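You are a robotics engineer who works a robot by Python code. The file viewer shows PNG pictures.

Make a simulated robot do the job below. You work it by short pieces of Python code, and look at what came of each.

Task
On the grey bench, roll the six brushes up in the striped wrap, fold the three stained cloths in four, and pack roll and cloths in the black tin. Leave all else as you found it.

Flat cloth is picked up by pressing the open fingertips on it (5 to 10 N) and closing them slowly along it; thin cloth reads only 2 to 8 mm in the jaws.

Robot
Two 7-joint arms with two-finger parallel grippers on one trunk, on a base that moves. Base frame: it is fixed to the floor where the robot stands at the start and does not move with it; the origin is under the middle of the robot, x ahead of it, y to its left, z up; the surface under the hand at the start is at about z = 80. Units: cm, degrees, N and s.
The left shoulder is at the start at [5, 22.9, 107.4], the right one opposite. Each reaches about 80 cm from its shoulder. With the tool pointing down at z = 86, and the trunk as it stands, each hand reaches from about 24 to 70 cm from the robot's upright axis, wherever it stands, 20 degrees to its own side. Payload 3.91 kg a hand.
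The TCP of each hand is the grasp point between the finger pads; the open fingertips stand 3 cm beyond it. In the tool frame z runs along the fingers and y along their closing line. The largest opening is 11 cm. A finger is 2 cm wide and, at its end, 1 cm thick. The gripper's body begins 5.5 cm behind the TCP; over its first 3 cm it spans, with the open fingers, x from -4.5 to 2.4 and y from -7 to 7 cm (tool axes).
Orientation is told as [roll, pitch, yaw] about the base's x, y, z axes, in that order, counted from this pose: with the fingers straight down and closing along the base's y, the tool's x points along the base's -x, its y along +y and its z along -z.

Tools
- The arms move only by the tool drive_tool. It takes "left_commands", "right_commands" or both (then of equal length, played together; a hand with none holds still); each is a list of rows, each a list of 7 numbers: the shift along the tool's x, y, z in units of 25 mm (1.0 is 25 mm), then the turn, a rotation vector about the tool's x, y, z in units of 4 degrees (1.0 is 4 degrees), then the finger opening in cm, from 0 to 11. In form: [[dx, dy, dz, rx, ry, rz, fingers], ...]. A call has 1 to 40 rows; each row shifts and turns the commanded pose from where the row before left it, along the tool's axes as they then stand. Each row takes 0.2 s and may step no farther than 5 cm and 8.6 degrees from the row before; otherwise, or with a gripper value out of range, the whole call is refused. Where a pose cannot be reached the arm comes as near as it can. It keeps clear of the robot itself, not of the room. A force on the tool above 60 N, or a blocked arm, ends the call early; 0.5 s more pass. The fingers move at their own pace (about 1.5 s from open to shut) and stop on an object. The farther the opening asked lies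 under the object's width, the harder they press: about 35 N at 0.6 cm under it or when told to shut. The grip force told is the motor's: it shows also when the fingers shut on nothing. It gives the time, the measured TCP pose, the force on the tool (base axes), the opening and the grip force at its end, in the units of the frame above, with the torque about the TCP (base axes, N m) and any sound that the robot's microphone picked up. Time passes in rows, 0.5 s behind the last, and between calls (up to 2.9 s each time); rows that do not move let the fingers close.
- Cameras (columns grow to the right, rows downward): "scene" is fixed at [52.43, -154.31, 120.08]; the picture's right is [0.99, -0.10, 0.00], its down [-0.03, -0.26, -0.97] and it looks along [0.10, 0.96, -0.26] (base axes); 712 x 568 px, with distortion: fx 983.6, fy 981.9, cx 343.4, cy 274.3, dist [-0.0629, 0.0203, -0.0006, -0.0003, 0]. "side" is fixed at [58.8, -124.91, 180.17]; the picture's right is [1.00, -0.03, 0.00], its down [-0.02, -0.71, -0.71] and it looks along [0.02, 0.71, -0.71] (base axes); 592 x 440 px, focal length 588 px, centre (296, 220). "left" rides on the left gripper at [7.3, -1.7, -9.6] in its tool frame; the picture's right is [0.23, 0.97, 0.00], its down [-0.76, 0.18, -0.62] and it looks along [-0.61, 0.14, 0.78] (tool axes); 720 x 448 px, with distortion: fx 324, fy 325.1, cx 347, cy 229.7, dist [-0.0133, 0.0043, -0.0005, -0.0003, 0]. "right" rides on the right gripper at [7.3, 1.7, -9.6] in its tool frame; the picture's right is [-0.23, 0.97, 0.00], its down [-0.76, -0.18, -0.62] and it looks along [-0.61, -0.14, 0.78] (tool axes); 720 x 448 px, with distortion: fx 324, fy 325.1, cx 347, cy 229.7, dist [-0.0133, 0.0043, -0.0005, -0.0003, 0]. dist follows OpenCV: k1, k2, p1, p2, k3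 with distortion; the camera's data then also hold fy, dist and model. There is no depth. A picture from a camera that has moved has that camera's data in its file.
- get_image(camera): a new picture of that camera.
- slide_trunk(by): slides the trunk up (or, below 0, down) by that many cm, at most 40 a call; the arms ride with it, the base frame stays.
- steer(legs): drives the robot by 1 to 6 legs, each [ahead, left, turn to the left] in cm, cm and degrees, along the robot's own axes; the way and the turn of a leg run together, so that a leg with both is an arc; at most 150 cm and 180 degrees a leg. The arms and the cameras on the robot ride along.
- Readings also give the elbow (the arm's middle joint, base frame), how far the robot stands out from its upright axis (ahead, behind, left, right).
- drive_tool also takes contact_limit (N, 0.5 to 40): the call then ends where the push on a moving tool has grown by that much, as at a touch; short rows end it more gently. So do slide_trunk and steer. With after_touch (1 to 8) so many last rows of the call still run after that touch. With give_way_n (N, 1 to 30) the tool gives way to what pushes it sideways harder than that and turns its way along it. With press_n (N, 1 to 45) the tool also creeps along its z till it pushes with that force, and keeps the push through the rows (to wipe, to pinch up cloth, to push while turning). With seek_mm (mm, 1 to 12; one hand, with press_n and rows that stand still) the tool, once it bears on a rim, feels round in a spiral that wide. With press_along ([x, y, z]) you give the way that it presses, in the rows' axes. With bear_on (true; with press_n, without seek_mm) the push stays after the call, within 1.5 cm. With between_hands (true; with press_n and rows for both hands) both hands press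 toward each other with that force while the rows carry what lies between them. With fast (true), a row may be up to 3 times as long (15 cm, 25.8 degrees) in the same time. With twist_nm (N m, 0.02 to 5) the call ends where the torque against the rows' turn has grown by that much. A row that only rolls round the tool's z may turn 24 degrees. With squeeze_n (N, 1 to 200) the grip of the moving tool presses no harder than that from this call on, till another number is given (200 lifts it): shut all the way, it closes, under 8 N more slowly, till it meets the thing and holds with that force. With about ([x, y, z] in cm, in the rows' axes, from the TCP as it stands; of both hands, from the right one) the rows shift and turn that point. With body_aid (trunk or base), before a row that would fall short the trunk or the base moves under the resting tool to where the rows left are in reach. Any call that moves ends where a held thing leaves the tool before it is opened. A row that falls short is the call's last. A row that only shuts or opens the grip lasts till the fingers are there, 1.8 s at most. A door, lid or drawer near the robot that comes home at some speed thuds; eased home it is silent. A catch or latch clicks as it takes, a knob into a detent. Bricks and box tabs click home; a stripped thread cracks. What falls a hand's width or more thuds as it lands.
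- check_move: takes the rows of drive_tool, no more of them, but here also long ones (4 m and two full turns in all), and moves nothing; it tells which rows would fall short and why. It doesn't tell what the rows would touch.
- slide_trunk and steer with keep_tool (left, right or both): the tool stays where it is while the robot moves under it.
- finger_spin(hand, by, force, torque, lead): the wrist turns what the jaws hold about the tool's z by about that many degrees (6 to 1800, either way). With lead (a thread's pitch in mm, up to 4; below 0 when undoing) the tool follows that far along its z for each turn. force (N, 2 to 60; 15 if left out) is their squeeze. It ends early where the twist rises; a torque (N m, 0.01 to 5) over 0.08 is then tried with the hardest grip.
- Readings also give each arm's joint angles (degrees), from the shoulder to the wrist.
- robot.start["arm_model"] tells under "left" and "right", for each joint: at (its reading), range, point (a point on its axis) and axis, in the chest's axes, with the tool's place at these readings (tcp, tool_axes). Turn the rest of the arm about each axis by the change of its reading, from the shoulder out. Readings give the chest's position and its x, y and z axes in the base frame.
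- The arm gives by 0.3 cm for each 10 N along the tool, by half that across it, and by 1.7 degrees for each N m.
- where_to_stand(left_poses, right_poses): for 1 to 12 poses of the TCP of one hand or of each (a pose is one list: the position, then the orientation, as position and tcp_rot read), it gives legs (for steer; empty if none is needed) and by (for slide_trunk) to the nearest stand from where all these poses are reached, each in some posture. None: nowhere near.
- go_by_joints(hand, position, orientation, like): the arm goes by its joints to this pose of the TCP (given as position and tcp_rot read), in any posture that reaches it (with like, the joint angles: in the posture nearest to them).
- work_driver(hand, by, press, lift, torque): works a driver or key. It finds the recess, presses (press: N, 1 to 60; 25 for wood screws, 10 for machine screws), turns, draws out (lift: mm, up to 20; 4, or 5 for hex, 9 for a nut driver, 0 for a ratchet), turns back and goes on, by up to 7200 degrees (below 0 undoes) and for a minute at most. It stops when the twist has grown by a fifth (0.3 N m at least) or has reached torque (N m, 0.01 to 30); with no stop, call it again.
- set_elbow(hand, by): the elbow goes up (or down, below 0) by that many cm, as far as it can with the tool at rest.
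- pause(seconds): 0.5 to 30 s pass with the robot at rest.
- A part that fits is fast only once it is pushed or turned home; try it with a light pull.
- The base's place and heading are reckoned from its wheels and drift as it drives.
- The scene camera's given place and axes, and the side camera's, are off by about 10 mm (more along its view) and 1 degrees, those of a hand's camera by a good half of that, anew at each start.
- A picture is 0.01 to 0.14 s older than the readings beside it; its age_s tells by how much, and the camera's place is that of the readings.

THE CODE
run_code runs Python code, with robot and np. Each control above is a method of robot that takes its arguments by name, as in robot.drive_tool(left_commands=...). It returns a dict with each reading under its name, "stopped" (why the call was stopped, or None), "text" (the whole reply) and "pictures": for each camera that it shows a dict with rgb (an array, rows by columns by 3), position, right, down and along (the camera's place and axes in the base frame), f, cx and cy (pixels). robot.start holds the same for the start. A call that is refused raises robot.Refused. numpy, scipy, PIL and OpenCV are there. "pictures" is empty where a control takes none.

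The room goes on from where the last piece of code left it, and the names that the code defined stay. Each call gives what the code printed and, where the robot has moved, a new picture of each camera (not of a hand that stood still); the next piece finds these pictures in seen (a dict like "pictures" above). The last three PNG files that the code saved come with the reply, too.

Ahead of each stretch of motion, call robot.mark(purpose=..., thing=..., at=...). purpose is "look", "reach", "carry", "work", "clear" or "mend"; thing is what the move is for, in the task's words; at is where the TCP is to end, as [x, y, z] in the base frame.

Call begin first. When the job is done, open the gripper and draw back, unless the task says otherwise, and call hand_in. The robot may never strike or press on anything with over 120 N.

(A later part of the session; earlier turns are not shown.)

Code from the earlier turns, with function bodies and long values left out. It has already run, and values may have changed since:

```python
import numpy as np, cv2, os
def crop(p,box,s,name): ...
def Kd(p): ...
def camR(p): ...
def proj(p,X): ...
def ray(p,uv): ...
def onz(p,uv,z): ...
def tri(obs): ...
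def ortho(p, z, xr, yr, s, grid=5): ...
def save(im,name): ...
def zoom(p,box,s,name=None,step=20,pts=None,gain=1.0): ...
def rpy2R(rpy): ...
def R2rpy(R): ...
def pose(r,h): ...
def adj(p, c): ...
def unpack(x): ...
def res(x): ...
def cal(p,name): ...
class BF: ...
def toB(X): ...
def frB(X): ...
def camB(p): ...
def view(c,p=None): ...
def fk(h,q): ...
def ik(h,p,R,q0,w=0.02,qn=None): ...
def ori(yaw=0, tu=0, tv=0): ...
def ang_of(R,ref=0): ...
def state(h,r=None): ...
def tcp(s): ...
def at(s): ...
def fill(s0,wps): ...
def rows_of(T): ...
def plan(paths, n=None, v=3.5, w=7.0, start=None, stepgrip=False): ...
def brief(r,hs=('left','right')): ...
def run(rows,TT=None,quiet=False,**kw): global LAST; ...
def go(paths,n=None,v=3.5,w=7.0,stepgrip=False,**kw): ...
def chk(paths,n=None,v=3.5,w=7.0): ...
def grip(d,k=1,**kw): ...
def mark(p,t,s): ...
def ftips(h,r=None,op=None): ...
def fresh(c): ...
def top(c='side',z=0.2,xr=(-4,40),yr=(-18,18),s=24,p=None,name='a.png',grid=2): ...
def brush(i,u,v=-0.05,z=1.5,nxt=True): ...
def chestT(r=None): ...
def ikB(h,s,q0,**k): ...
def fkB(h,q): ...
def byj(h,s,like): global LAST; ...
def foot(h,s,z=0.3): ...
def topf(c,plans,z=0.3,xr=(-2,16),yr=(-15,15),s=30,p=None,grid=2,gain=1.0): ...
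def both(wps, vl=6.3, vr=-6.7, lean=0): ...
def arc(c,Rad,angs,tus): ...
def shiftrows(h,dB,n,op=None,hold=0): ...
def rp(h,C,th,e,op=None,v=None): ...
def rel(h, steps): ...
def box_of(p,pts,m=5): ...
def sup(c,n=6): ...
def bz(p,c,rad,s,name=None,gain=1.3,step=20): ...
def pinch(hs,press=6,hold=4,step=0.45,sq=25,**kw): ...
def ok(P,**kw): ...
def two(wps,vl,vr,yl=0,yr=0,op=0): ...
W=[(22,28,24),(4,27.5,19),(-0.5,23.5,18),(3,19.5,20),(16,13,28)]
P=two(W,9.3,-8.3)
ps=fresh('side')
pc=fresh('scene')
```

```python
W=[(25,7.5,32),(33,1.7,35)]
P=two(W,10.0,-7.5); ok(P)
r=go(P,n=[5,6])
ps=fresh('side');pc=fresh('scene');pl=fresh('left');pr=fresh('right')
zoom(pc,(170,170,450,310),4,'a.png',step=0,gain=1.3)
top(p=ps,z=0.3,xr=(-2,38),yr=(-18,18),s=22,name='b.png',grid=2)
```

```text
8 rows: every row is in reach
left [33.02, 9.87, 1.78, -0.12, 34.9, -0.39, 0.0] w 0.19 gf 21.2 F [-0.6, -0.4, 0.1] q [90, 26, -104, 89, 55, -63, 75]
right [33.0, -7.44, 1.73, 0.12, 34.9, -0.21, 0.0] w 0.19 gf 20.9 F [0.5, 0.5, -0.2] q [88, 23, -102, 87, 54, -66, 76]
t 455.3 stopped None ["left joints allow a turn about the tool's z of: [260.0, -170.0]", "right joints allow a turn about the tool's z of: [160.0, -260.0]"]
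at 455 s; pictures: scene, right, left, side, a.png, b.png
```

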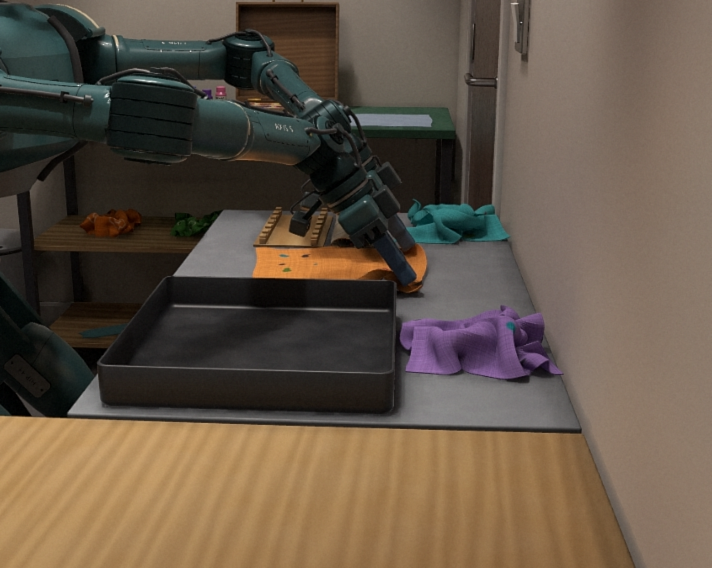

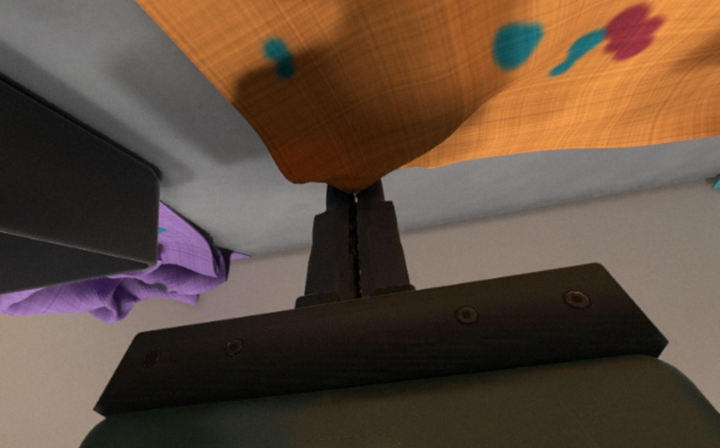

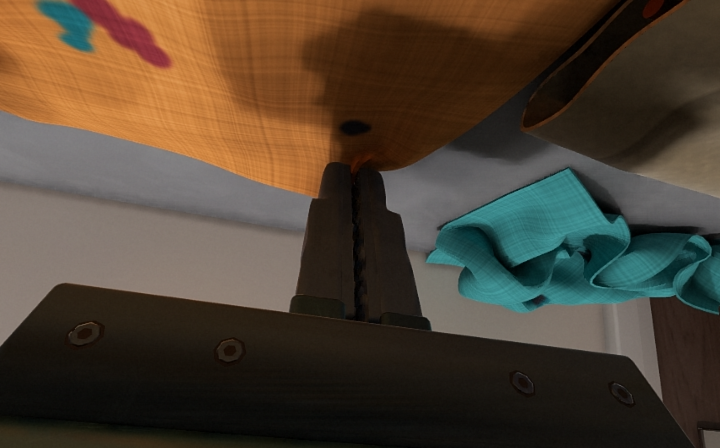

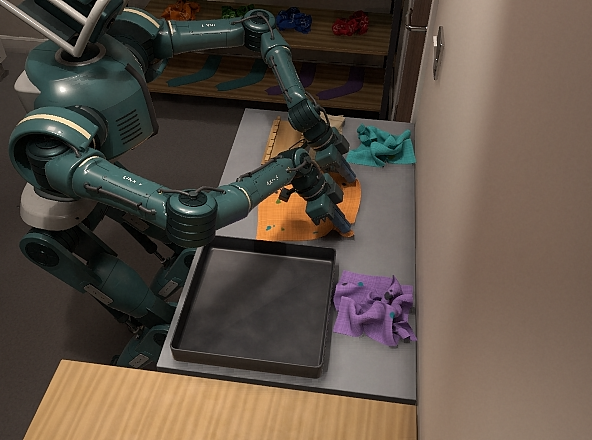

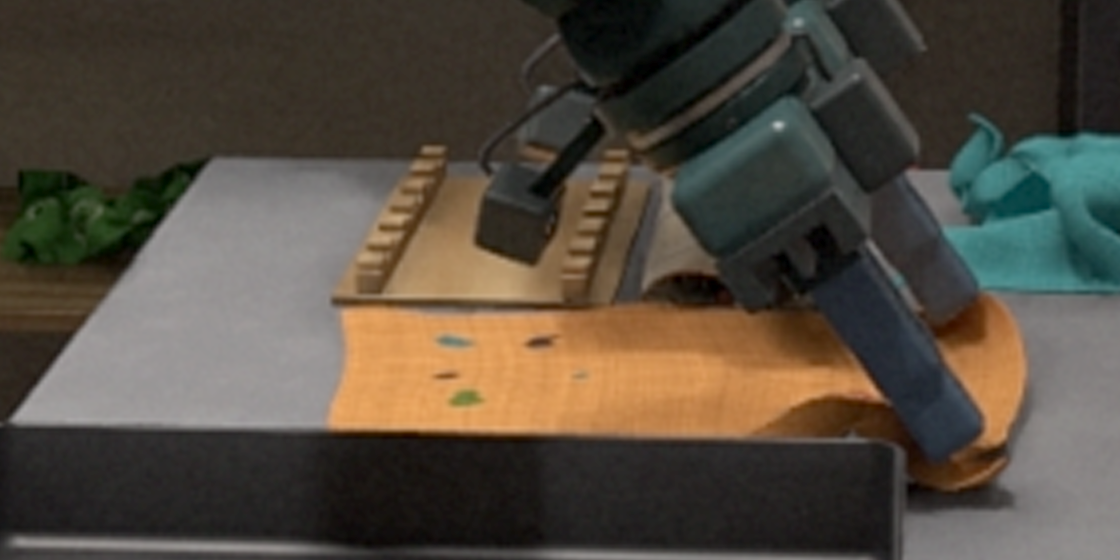

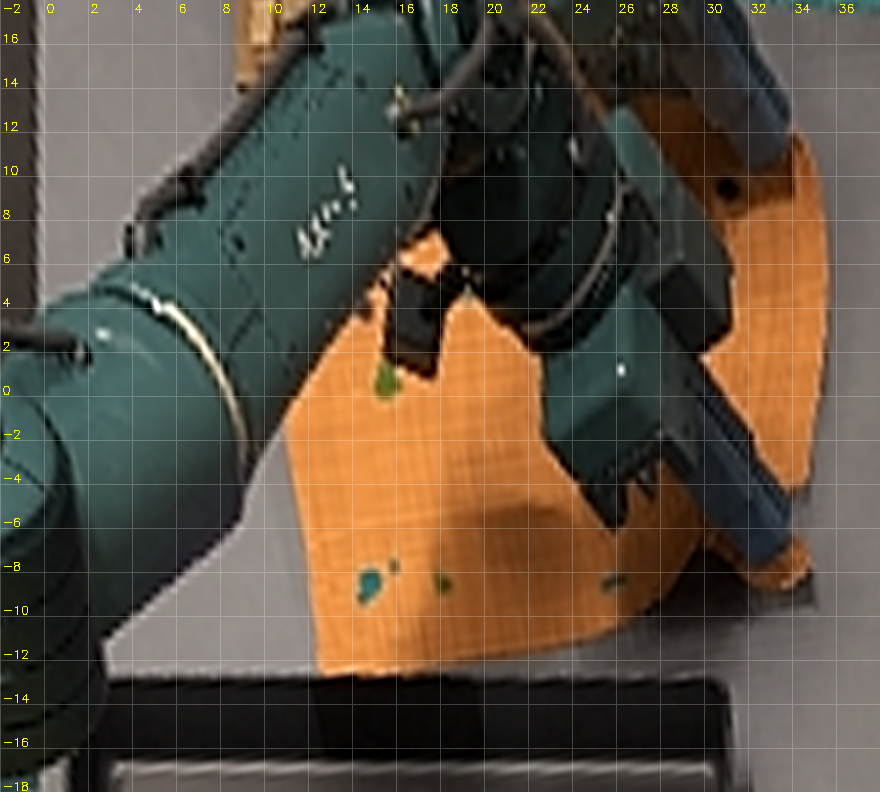

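```python
def unpinch(d,op=2.8,press=3.5,hold=3,k=5):
    # d: hand -> bench-frame unit vector along which the hand moves by half the opening
    rows={}
    for h in d:
        rows[h]=rel(h,[((0,0,0),0)]*hold+[(np.array(d[h])*op/2/k,max(1.25,op*(i+1)/k)) for i in range(k)]+[((0,0,0),op)])
    Rm=tcp(state(list(d)[0]))[1]
    return run(rows,press_n=press,press_along=list(Rm.T@np.array([0,0,-1.])))
r=go(two([(33.1,1.1,35)],9.9,-7.5),n=[2])
r=unpinch({'left':(0,1,0),'right':(0,-1,0)})
mark('reach','stained cloths',[22,10.5,4,-90,0,0,3])
L=[[32.5,11.4,3.5,-5,32,0,2.8],[26,11,6.5,-55,12,0,3],[22,10.5,6,-90,0,0,3]]
R=[[32.5,-9,3.5,5,32,0,2.8],[26.5,-9.3,6.5,55,12,0,3],[23,-9.5,6,90,0,0,3]]
r=go({'left':L,'right':R})
ps=fresh('side');pc=fresh('scene');pl=fresh('left');pr=fresh('right')
top(p=ps,z=0.3,xr=(4,40),yr=(-16,16),s=26,name='b.png',grid=2)
a=topf('left',[],z=0.3,xr=(4,40),yr=(0,16),s=26,p=pl,gain=1.2); b=topf('right',[],z=0.15,xr=(4,40),yr=(-16,0),s=26,p=pr,gain=1.4)
save(np.vstack([a,b]),'a.png')
```

```text
left [33.05, 9.89, 1.11, 0.04, 35.3, 0.13, 0.0] w 0.19 gf 21.4 F [-0.4, -0.8, 0.3] q [89, 26, -104, 89, 54, -63, 76]
right [33.07, -7.55, 1.06, -0.12, 35.2, 0.21, 0.0] w 0.19 gf 21.2 F [0.6, 0.5, 0.0] q [87, 23, -102, 87, 53, -64, 77]
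t 456.2 stopped None ["left joints allow a turn about the tool's z of: [260.0, -170.0]", "right joints allow a turn about the tool's z of: [160.0, -260.0]"]
left [33.01, 11.28, 0.89, 0.04, 35.3, -0.07, 2.8] w 2.78 gf 0.1 F [-0.0, -1.2, 2.8] q [88, 28, -104, 90, 53, -62, 75]
right [33.08, -8.86, 0.69, -0.2, 35.6, 0.35, 2.8] w 2.75 gf 0.0 F [0.9, 1.4, 4.1] q [87, 25, -102, 88, 52, -64, 76]
t 458.4 stopped None ["left joints allow a turn about the tool's z of: [260.0, -170.0]", "right joints allow a turn about the tool's z of: [160.0, -260.0]"]
left [22.06, 10.45, 5.76, -89.95, -0.2, -0.1, 3.0] w 3.08 gf 0.1 F [-0.5, -0.5, -0.2] q [97, 27, -100, 87, 97, -83, -31]
right [23.06, -9.54, 5.78, 90.05, -0.2, -0.2, 3.0] w 3.08 gf 0.0 F [0.3, 0.1, 0.0] q [95, 24, -98, 83, 95, -86, -32]
t 462.2 stopped None ["left joints allow a turn about the tool's z of: [140.0, -200.0]", "right joints allow a turn about the tool's z of: [200.0, -140.0]"]
at 462 s; pictures: scene, right, left, side, b.png, a.png
```

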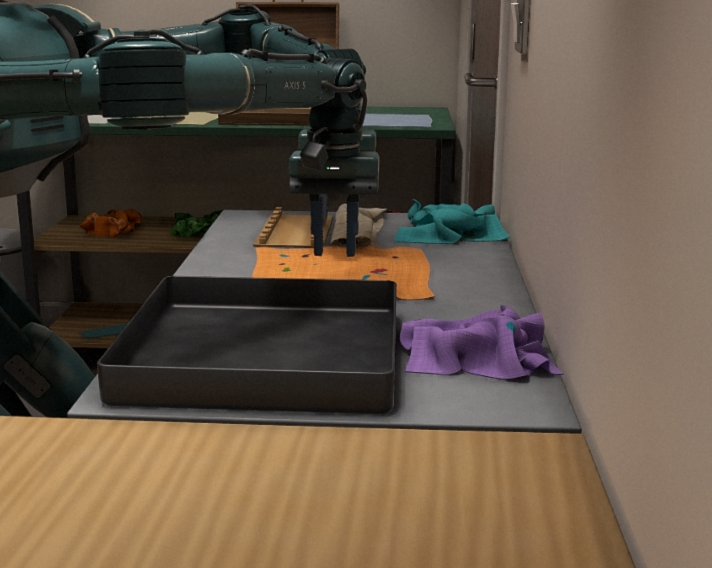

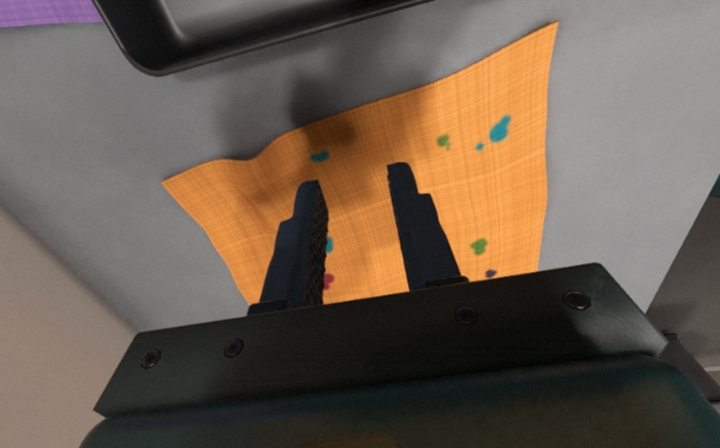

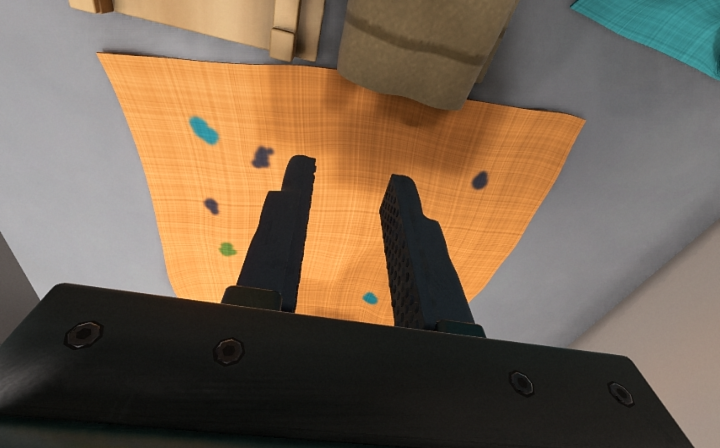

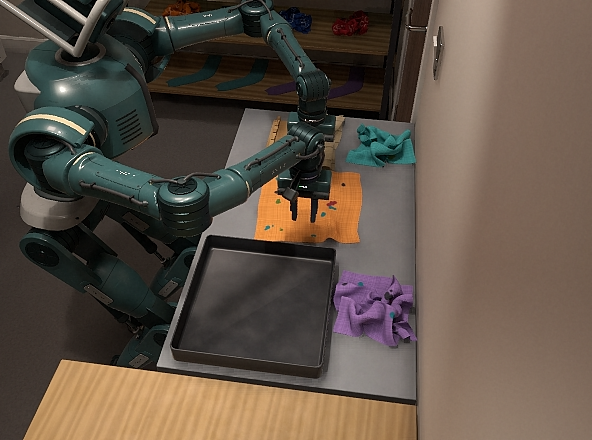

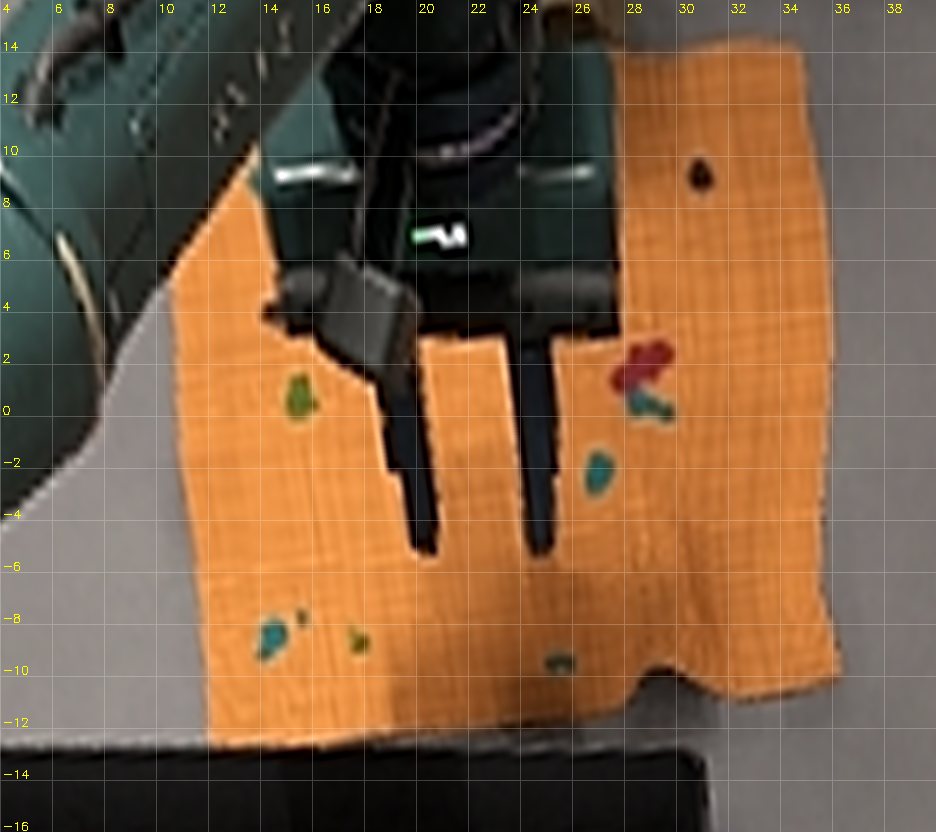

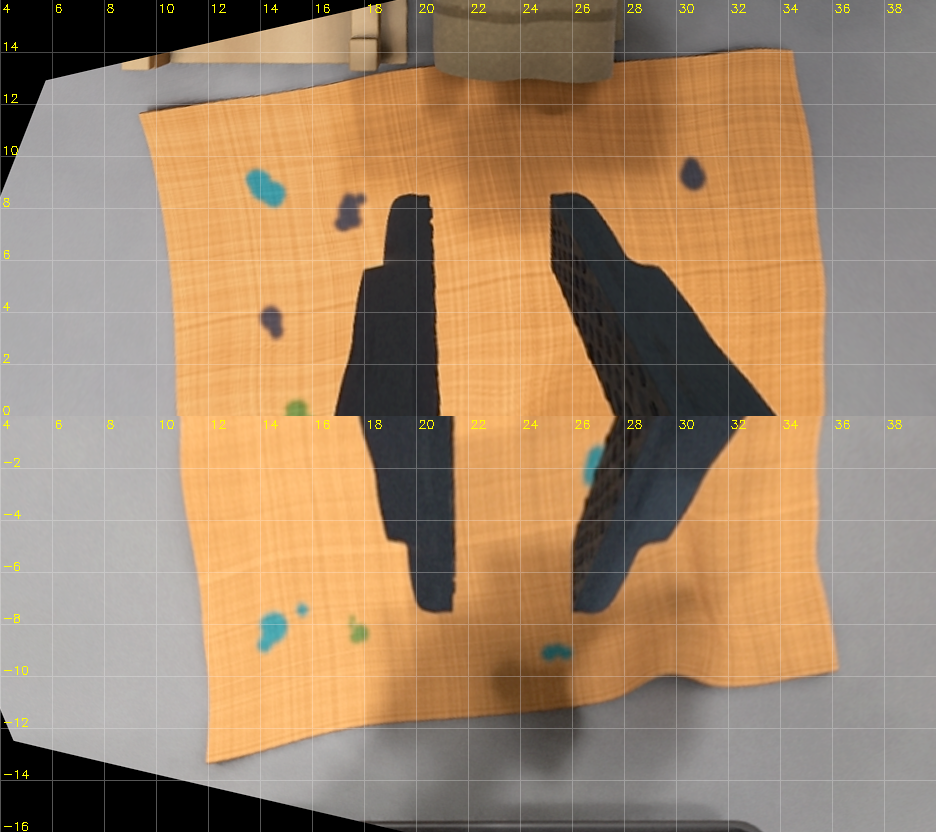

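```python
L=[[22.15,9.9,0.65,-84.4,0,0,3]]; R=[[24.0,-7.9,0.5,95.6,0,0,3]]
r=go({'left':L,'right':R},n=[6])
r=pinch(['left','right'],press=5)
assert r['left_grip_width']>0.1 and r['right_grip_width']>0.1
mark('work','stained cloths',[29,9.3,13.3,-90,5,0,0])
L=[[22.4,9.9,4,-85,0,0,0],[25,9.3,11.5,-88,2,0,0],[29,8.7,13.6,-90,6,0,0]]
R=[[24.1,-7.9,3.8,95,0,0,0],[25.8,-8.55,11.3,92,2,0,0],[29,-9.2,13.4,90,6,0,0]]
ok({'left':L,'right':R})
r=go({'left':L,'right':R},n=[3,4,4])
ps=fresh('side');pc=fresh('scene');pl=fresh('left');pr=fresh('right')
save(np.hstack([zoom(pc,(320,150,440,300),6,step=0,gain=1.3),zoom(ps,(290,110,390,255),6.21,step=0,gain=1.3)[:900]]),'a.png')
```

```text
left [22.16, 9.91, 0.69, -84.45, 0.17, 0.32, 3.0] w 3.08 gf 0.0 F [-0.4, -0.2, -0.1] q [92, 25, -102, 86, 92, -79, -24]
right [24.02, -7.88, 0.5, 95.35, 0.02, -0.2, 3.0] w 3.08 gf 0.0 F [0.5, 0.3, -0.1] q [90, 20, -100, 78, 92, -80, -38]
t 463.9 stopped None ["left joints allow a turn about the tool's z of: [140.0, -210.0]", "right joints allow a turn about the tool's z of: [210.0, -130.0]"]
left [22.13, 9.87, 0.38, -84.15, 0.38, 0.24, 0.0] w 0.22 gf 21.1 F [-0.6, -1.3, 5.6] q [92, 25, -102, 86, 92, -79, -24]
right [23.99, -7.86, 0.15, 95.65, 0.21, -0.08, 0.0] w 0.78 gf 20.4 F [0.5, 0.2, 5.4] q [90, 20, -100, 78, 91, -80, -38]
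t 468.4 stopped None ["left joints allow a turn about the tool's z of: [140.0, -200.0]", "right joints allow a turn about the tool's z of: [210.0, -130.0]"]
9 rows: every row is in reach
left [29.1, 8.76, 13.35, -90.25, 5.9, -0.03, 0.0] w 0.22 gf 21.6 F [-0.7, -1.4, -0.2] q [101, 18, -95, 69, 96, -89, -40]
right [29.09, -9.2, 13.12, 90.05, 5.7, 0.0, 0.0] w 0.19 gf 19.0 F [0.6, 1.2, -0.2] q [100, 19, -94, 70, 95, -89, -40]
t 471.1 stopped None ["left joints allow a turn about the tool's z of: [130.0, -210.0]", "right joints allow a turn about the tool's z of: [210.0, -130.0]"]
at 471 s; pictures: scene, right, left, side, a.png
```

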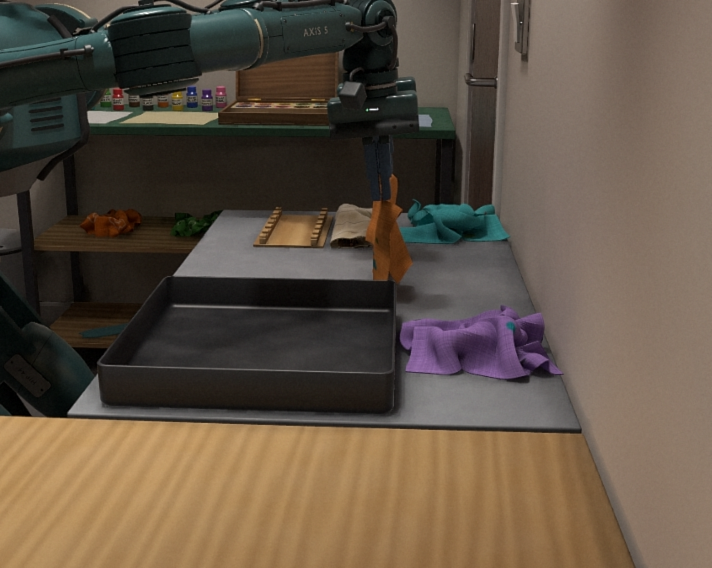

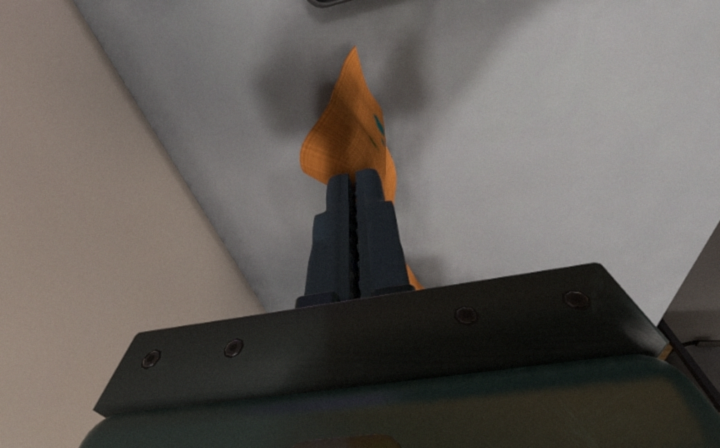

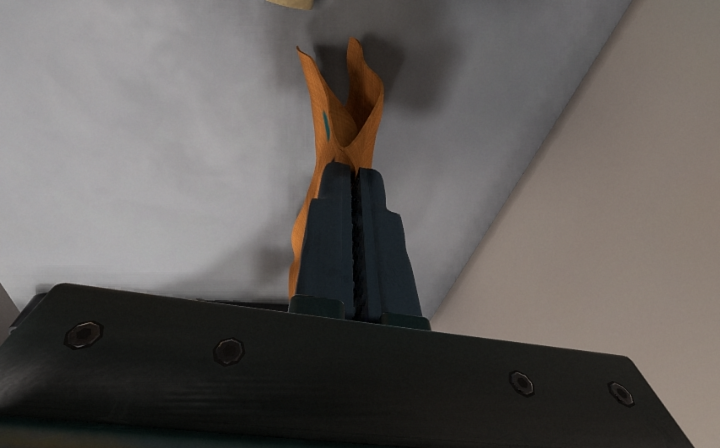

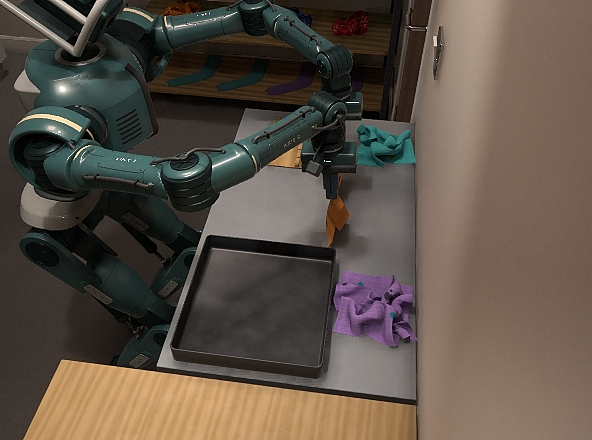

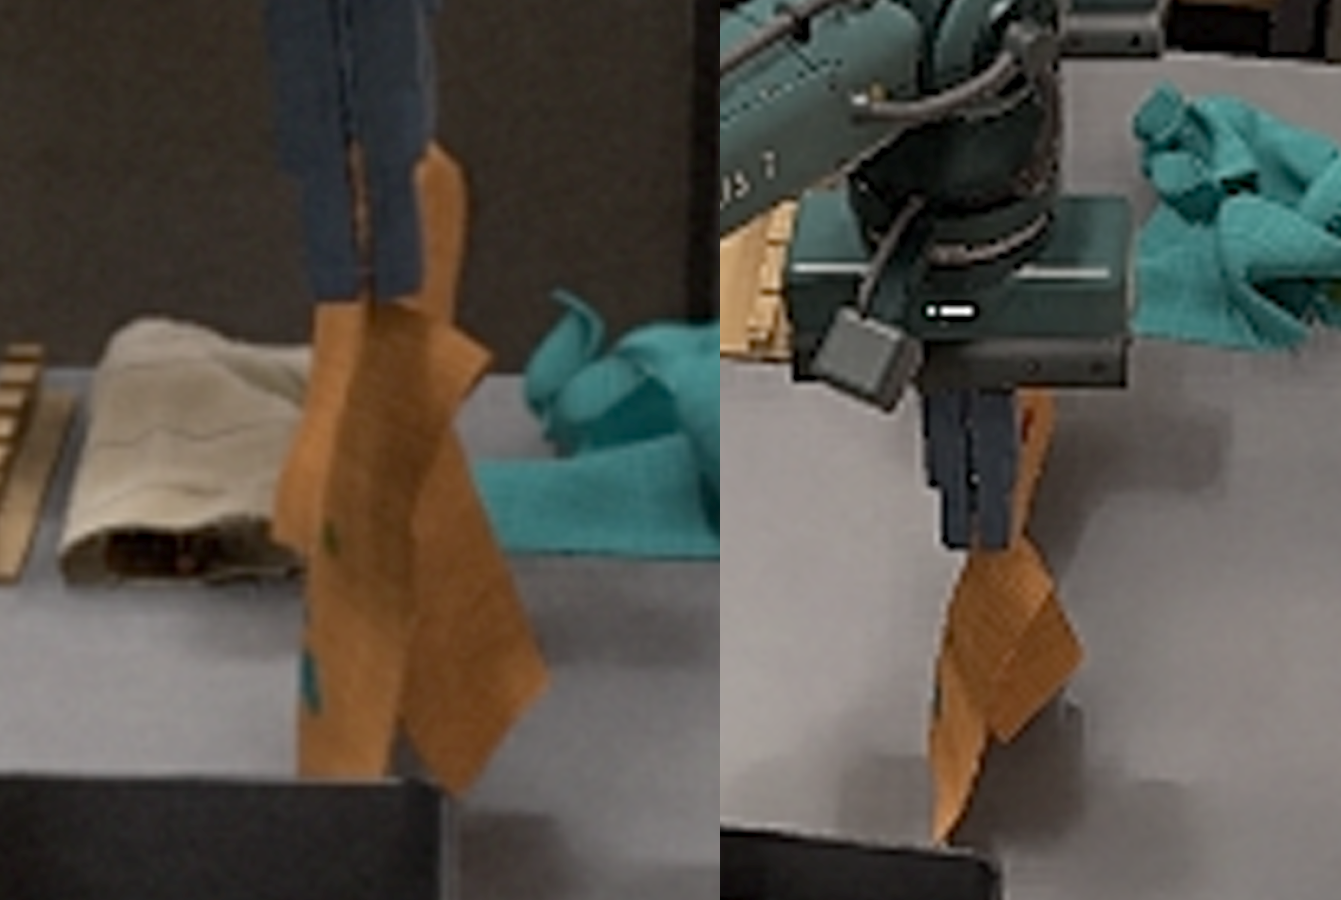

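```python
save(np.hstack([zoom(pr,(270,30,430,220),4.5,step=20,gain=1.7),zoom(pl,(270,20,430,210),4.5,step=20,gain=1.6)]),'a.png')
ps=sup('side',5);pc=sup('scene',5)
save(np.hstack([zoom(pc,(355,170,425,295),8,step=10,gain=1.4),zoom(ps,(315,170,365,253.4.__int__()),12.05,step=10,gain=1.4)[:1000]]),'b.png')
```

```text
at 474 s; pictures: a.png, b.png
```

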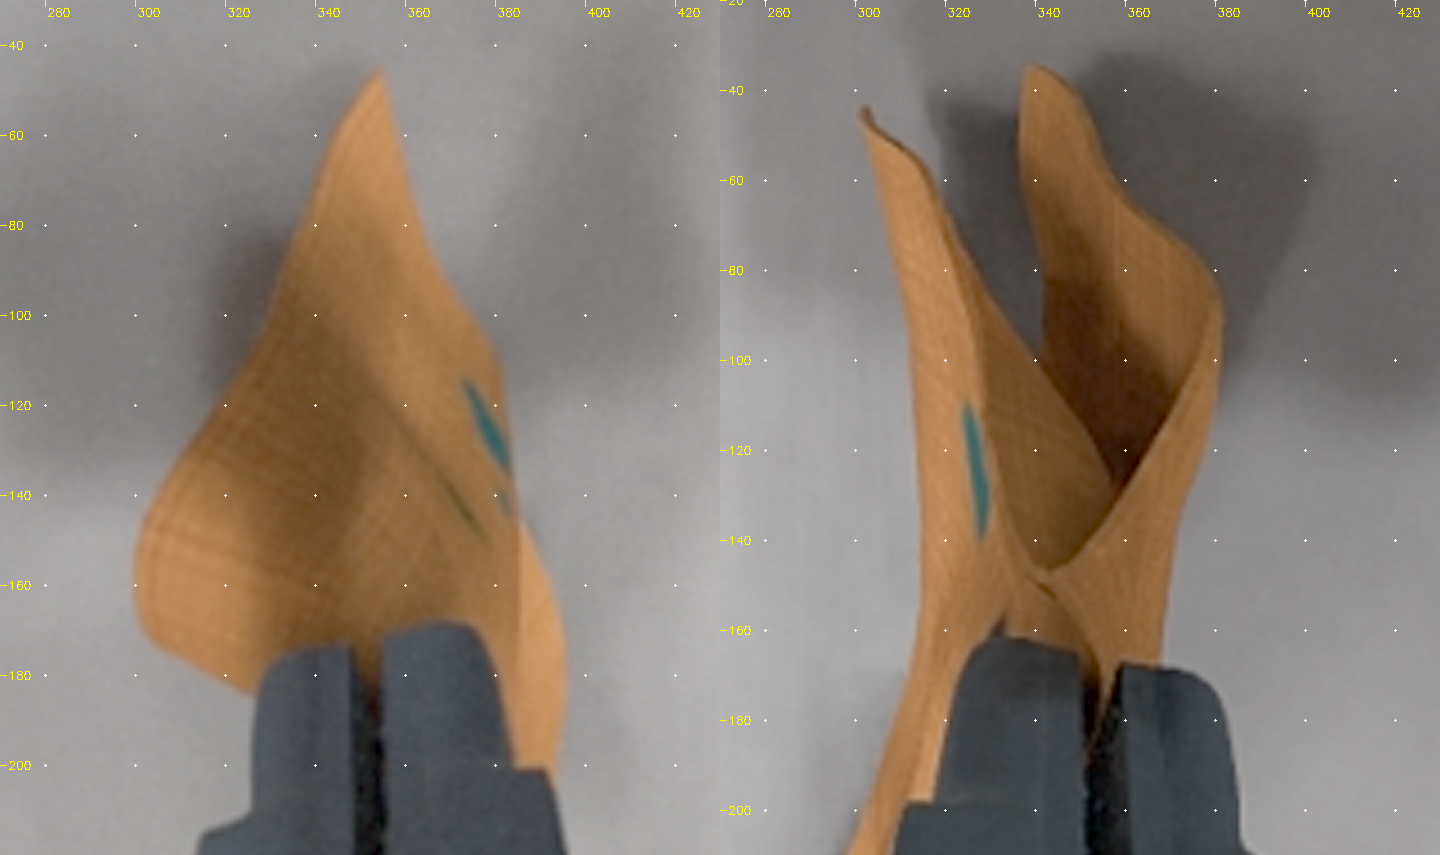

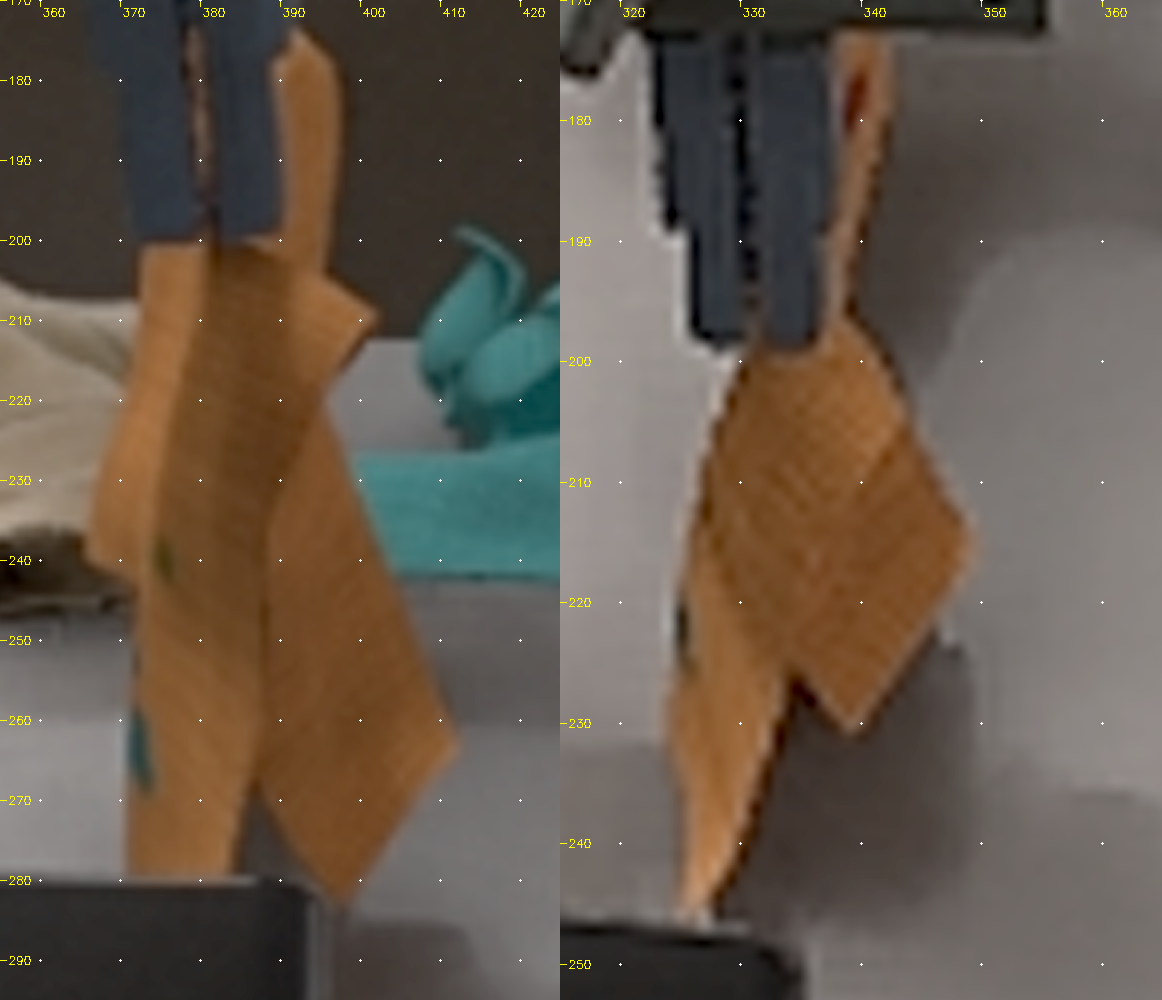

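```python
for nm,a,b in [('far corner',(398,283.5),(339,231)),('bend',(412.3,262),(349.5,214.5)),('ridge end',(402,210),(344,205)),('teal stain',(372.5,264),(325,222))]:
    X,e=tri([(pc,a),(ps,b)]); print(nm,X.round(1),np.round(e,1).tolist())
print('near corner R',tri([(pr,(354,45)),(ps,(326,247))]))
for z in (0.5,1.5,2.5): print(z,onz(pl,(301.5,43),z),onz(pl,(339,34),z),onz(pr,(354,45),z))
```

```text
far corner [31.5 -8.5  1.6] [[-0.6, -0.1], [0.3, 0.0]]
bend [33.4 -4.7  3.5] [[-0.0, -0.0], [-0.0, -0.0]]
ridge end [ 32.  -10.7  12.1] [[0.6, -0.0], [-0.4, -0.1]]
teal stain [28.1 -8.7  4.3] [[-0.4, -0.1], [0.2, 0.0]]
near corner R (array([ 29.11974679, -13.19527529,   0.89226766]), [array([ 2.6, -1.4]), array([ 0.9, -0.2])])
0.5 [[26.66184106 11.23954165  0.5       ]] [[28.99500227 12.25382464  0.5       ]] [[ 29.35992423 -13.08437519   0.5       ]]
1.5 [[26.6374248 11.4271423  1.5      ]] [[28.87504786 12.3998925   1.5       ]] [[ 29.24271131 -13.24534589   1.5       ]]
2.5 [[26.61300853 11.61474295  2.5       ]] [[28.75509345 12.54596035  2.5       ]] [[ 29.12549838 -13.40631659   2.5       ]]
at 474 s; pictures: none, as the robot has not moved
```

```python
W=[(27.5,12.3,8,0),(23,10.8,14,0),(17,7,22,0),(11,2.2,30,0)]
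P=both(W,8.7,-9.05); ok(P)
mark('work','stained cloths',[11,8.7,2.2,-90,30,0,0])
r=go(P,n=[3,3,4,5])
ps=fresh('side');pc=fresh('scene');pl=fresh('left');pr=fresh('right')
top(p=ps,z=0.4,xr=(2,32),yr=(-16,16),s=28,name='b.png',grid=2)
zoom(pc,(200,190,400,300),5,'a.png',step=0,gain=1.3)
```

```text
11 rows: every row is in reach
left [10.91, 8.61, 2.17, -89.83, 29.9, 0.21, 0.0] w 0.22 gf 21.5 F [-0.5, -0.5, -0.1] q [96, 30, -111, 133, 52, -82, 19]
right [10.94, -9.12, 2.19, 89.91, 29.8, 0.06, 0.0] w 0.19 gf 19.5 F [0.6, 0.2, -0.2] q [94, 32, -109, 134, 51, -83, 18]
t 476.9 stopped None ["left joints allow a turn about the tool's z of: [220.0, -190.0]", "right joints allow a turn about the tool's z of: [190.0, -220.0]"]
at 477 s; pictures: scene, right, left, side, b.png, a.png
```

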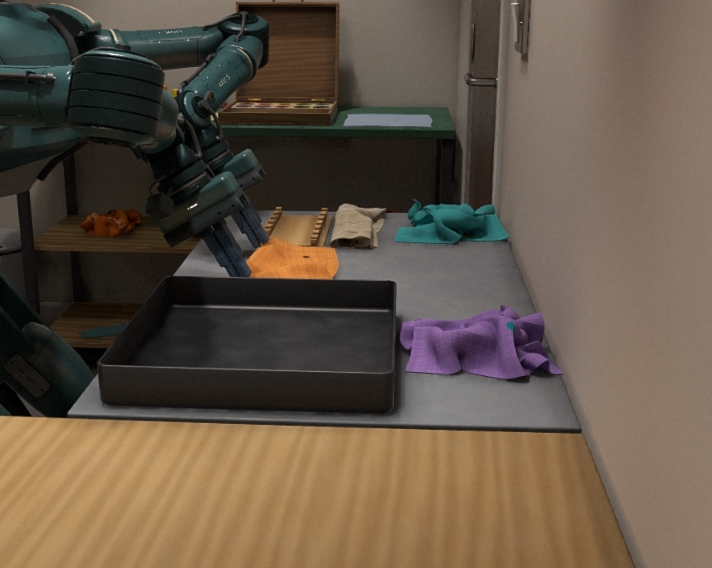

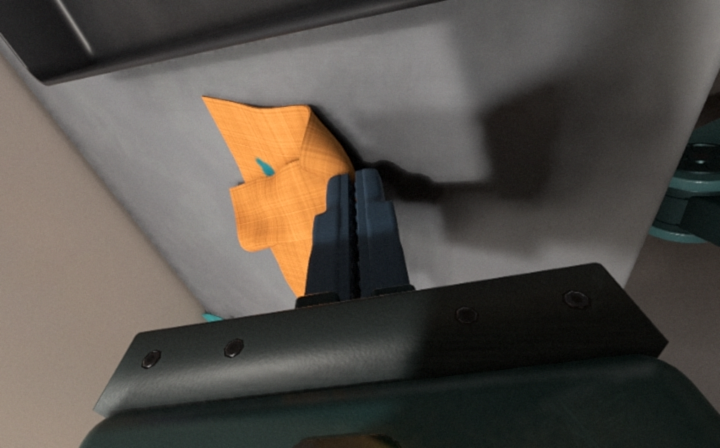

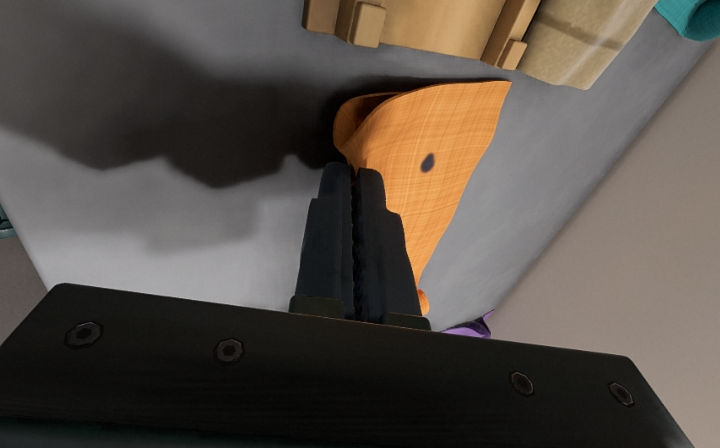

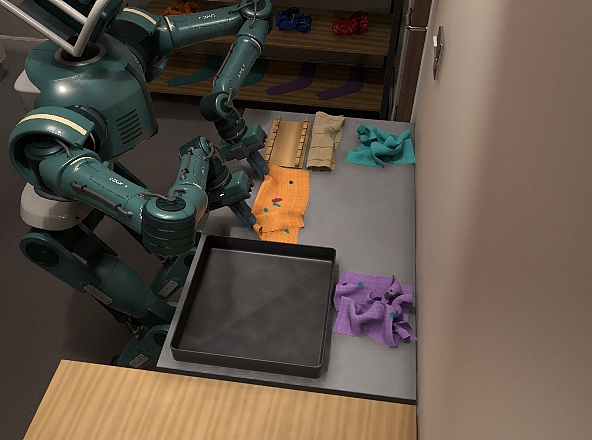

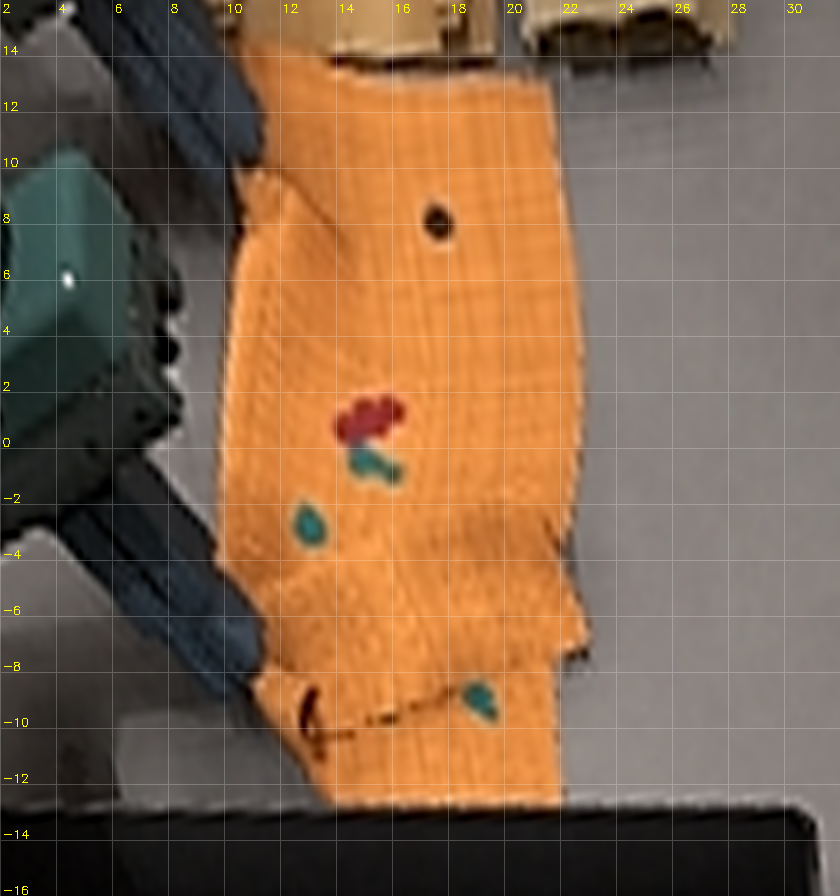

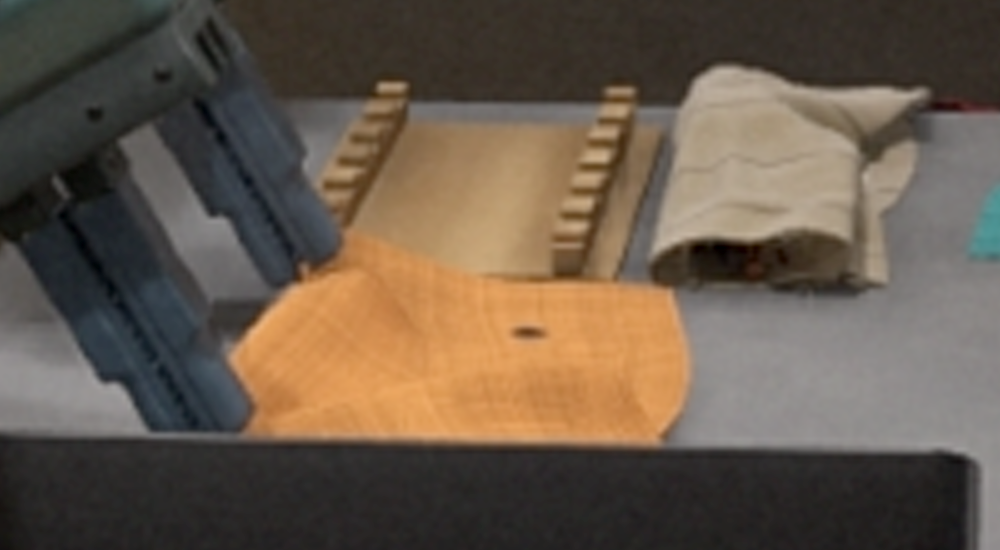

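```python
mark('clear','stained cloths',[15,-9,6,90,0,0,3])
L=[[10.8,8.7,2.1,-90,30,0,1.6],[10.5,8.7,2.3,-90,30,0,3.0],[8.6,8.7,4.4,-90,20,0,3.0],[15,8,6,-90,2,0,3]]
R=[[10.8,-9.1,2.1,90,30,0,1.6],[10.5,-9.1,2.3,90,30,0,3.0],[8.6,-9.1,4.4,90,20,0,3.0],[15,-8,6.5,90,2,0,5]]
r=go({'left':L,'right':R},n=[2,2,3,4])
ps=fresh('side');pc=fresh('scene');pl=fresh('left');pr=fresh('right')
a=topf('left',[],z=0.45,xr=(4,28),yr=(0,16),s=36,p=pl,gain=1.2); b=topf('right',[],z=0.4,xr=(4,28),yr=(-16,0),s=36,p=pr,gain=1.3)
save(np.vstack([a,b]),'a.png')
top(p=ps,z=0.4,xr=(2,32),yr=(-16,16),s=28,name='b.png',grid=2)
```

```text
left [14.98, 7.99, 6.02, -90.25, 1.8, -0.01, 3.0] w 3.0 gf 0.0 F [-0.7, -0.6, -0.4] q [99, 29, -100, 105, 94, -82, -15]
right [14.93, -7.9, 6.53, 90.25, 2.2, 0.11, 5.0] w 5.02 gf 0.1 F [0.2, 0.3, -0.1] q [98, 29, -98, 105, 93, -84, -15]
t 479.6 stopped None ["left joints allow a turn about the tool's z of: [150.0, -190.0]", "right joints allow a turn about the tool's z of: [190.0, -150.0]"]
at 480 s; pictures: scene, right, left, side, a.png, b.png
```

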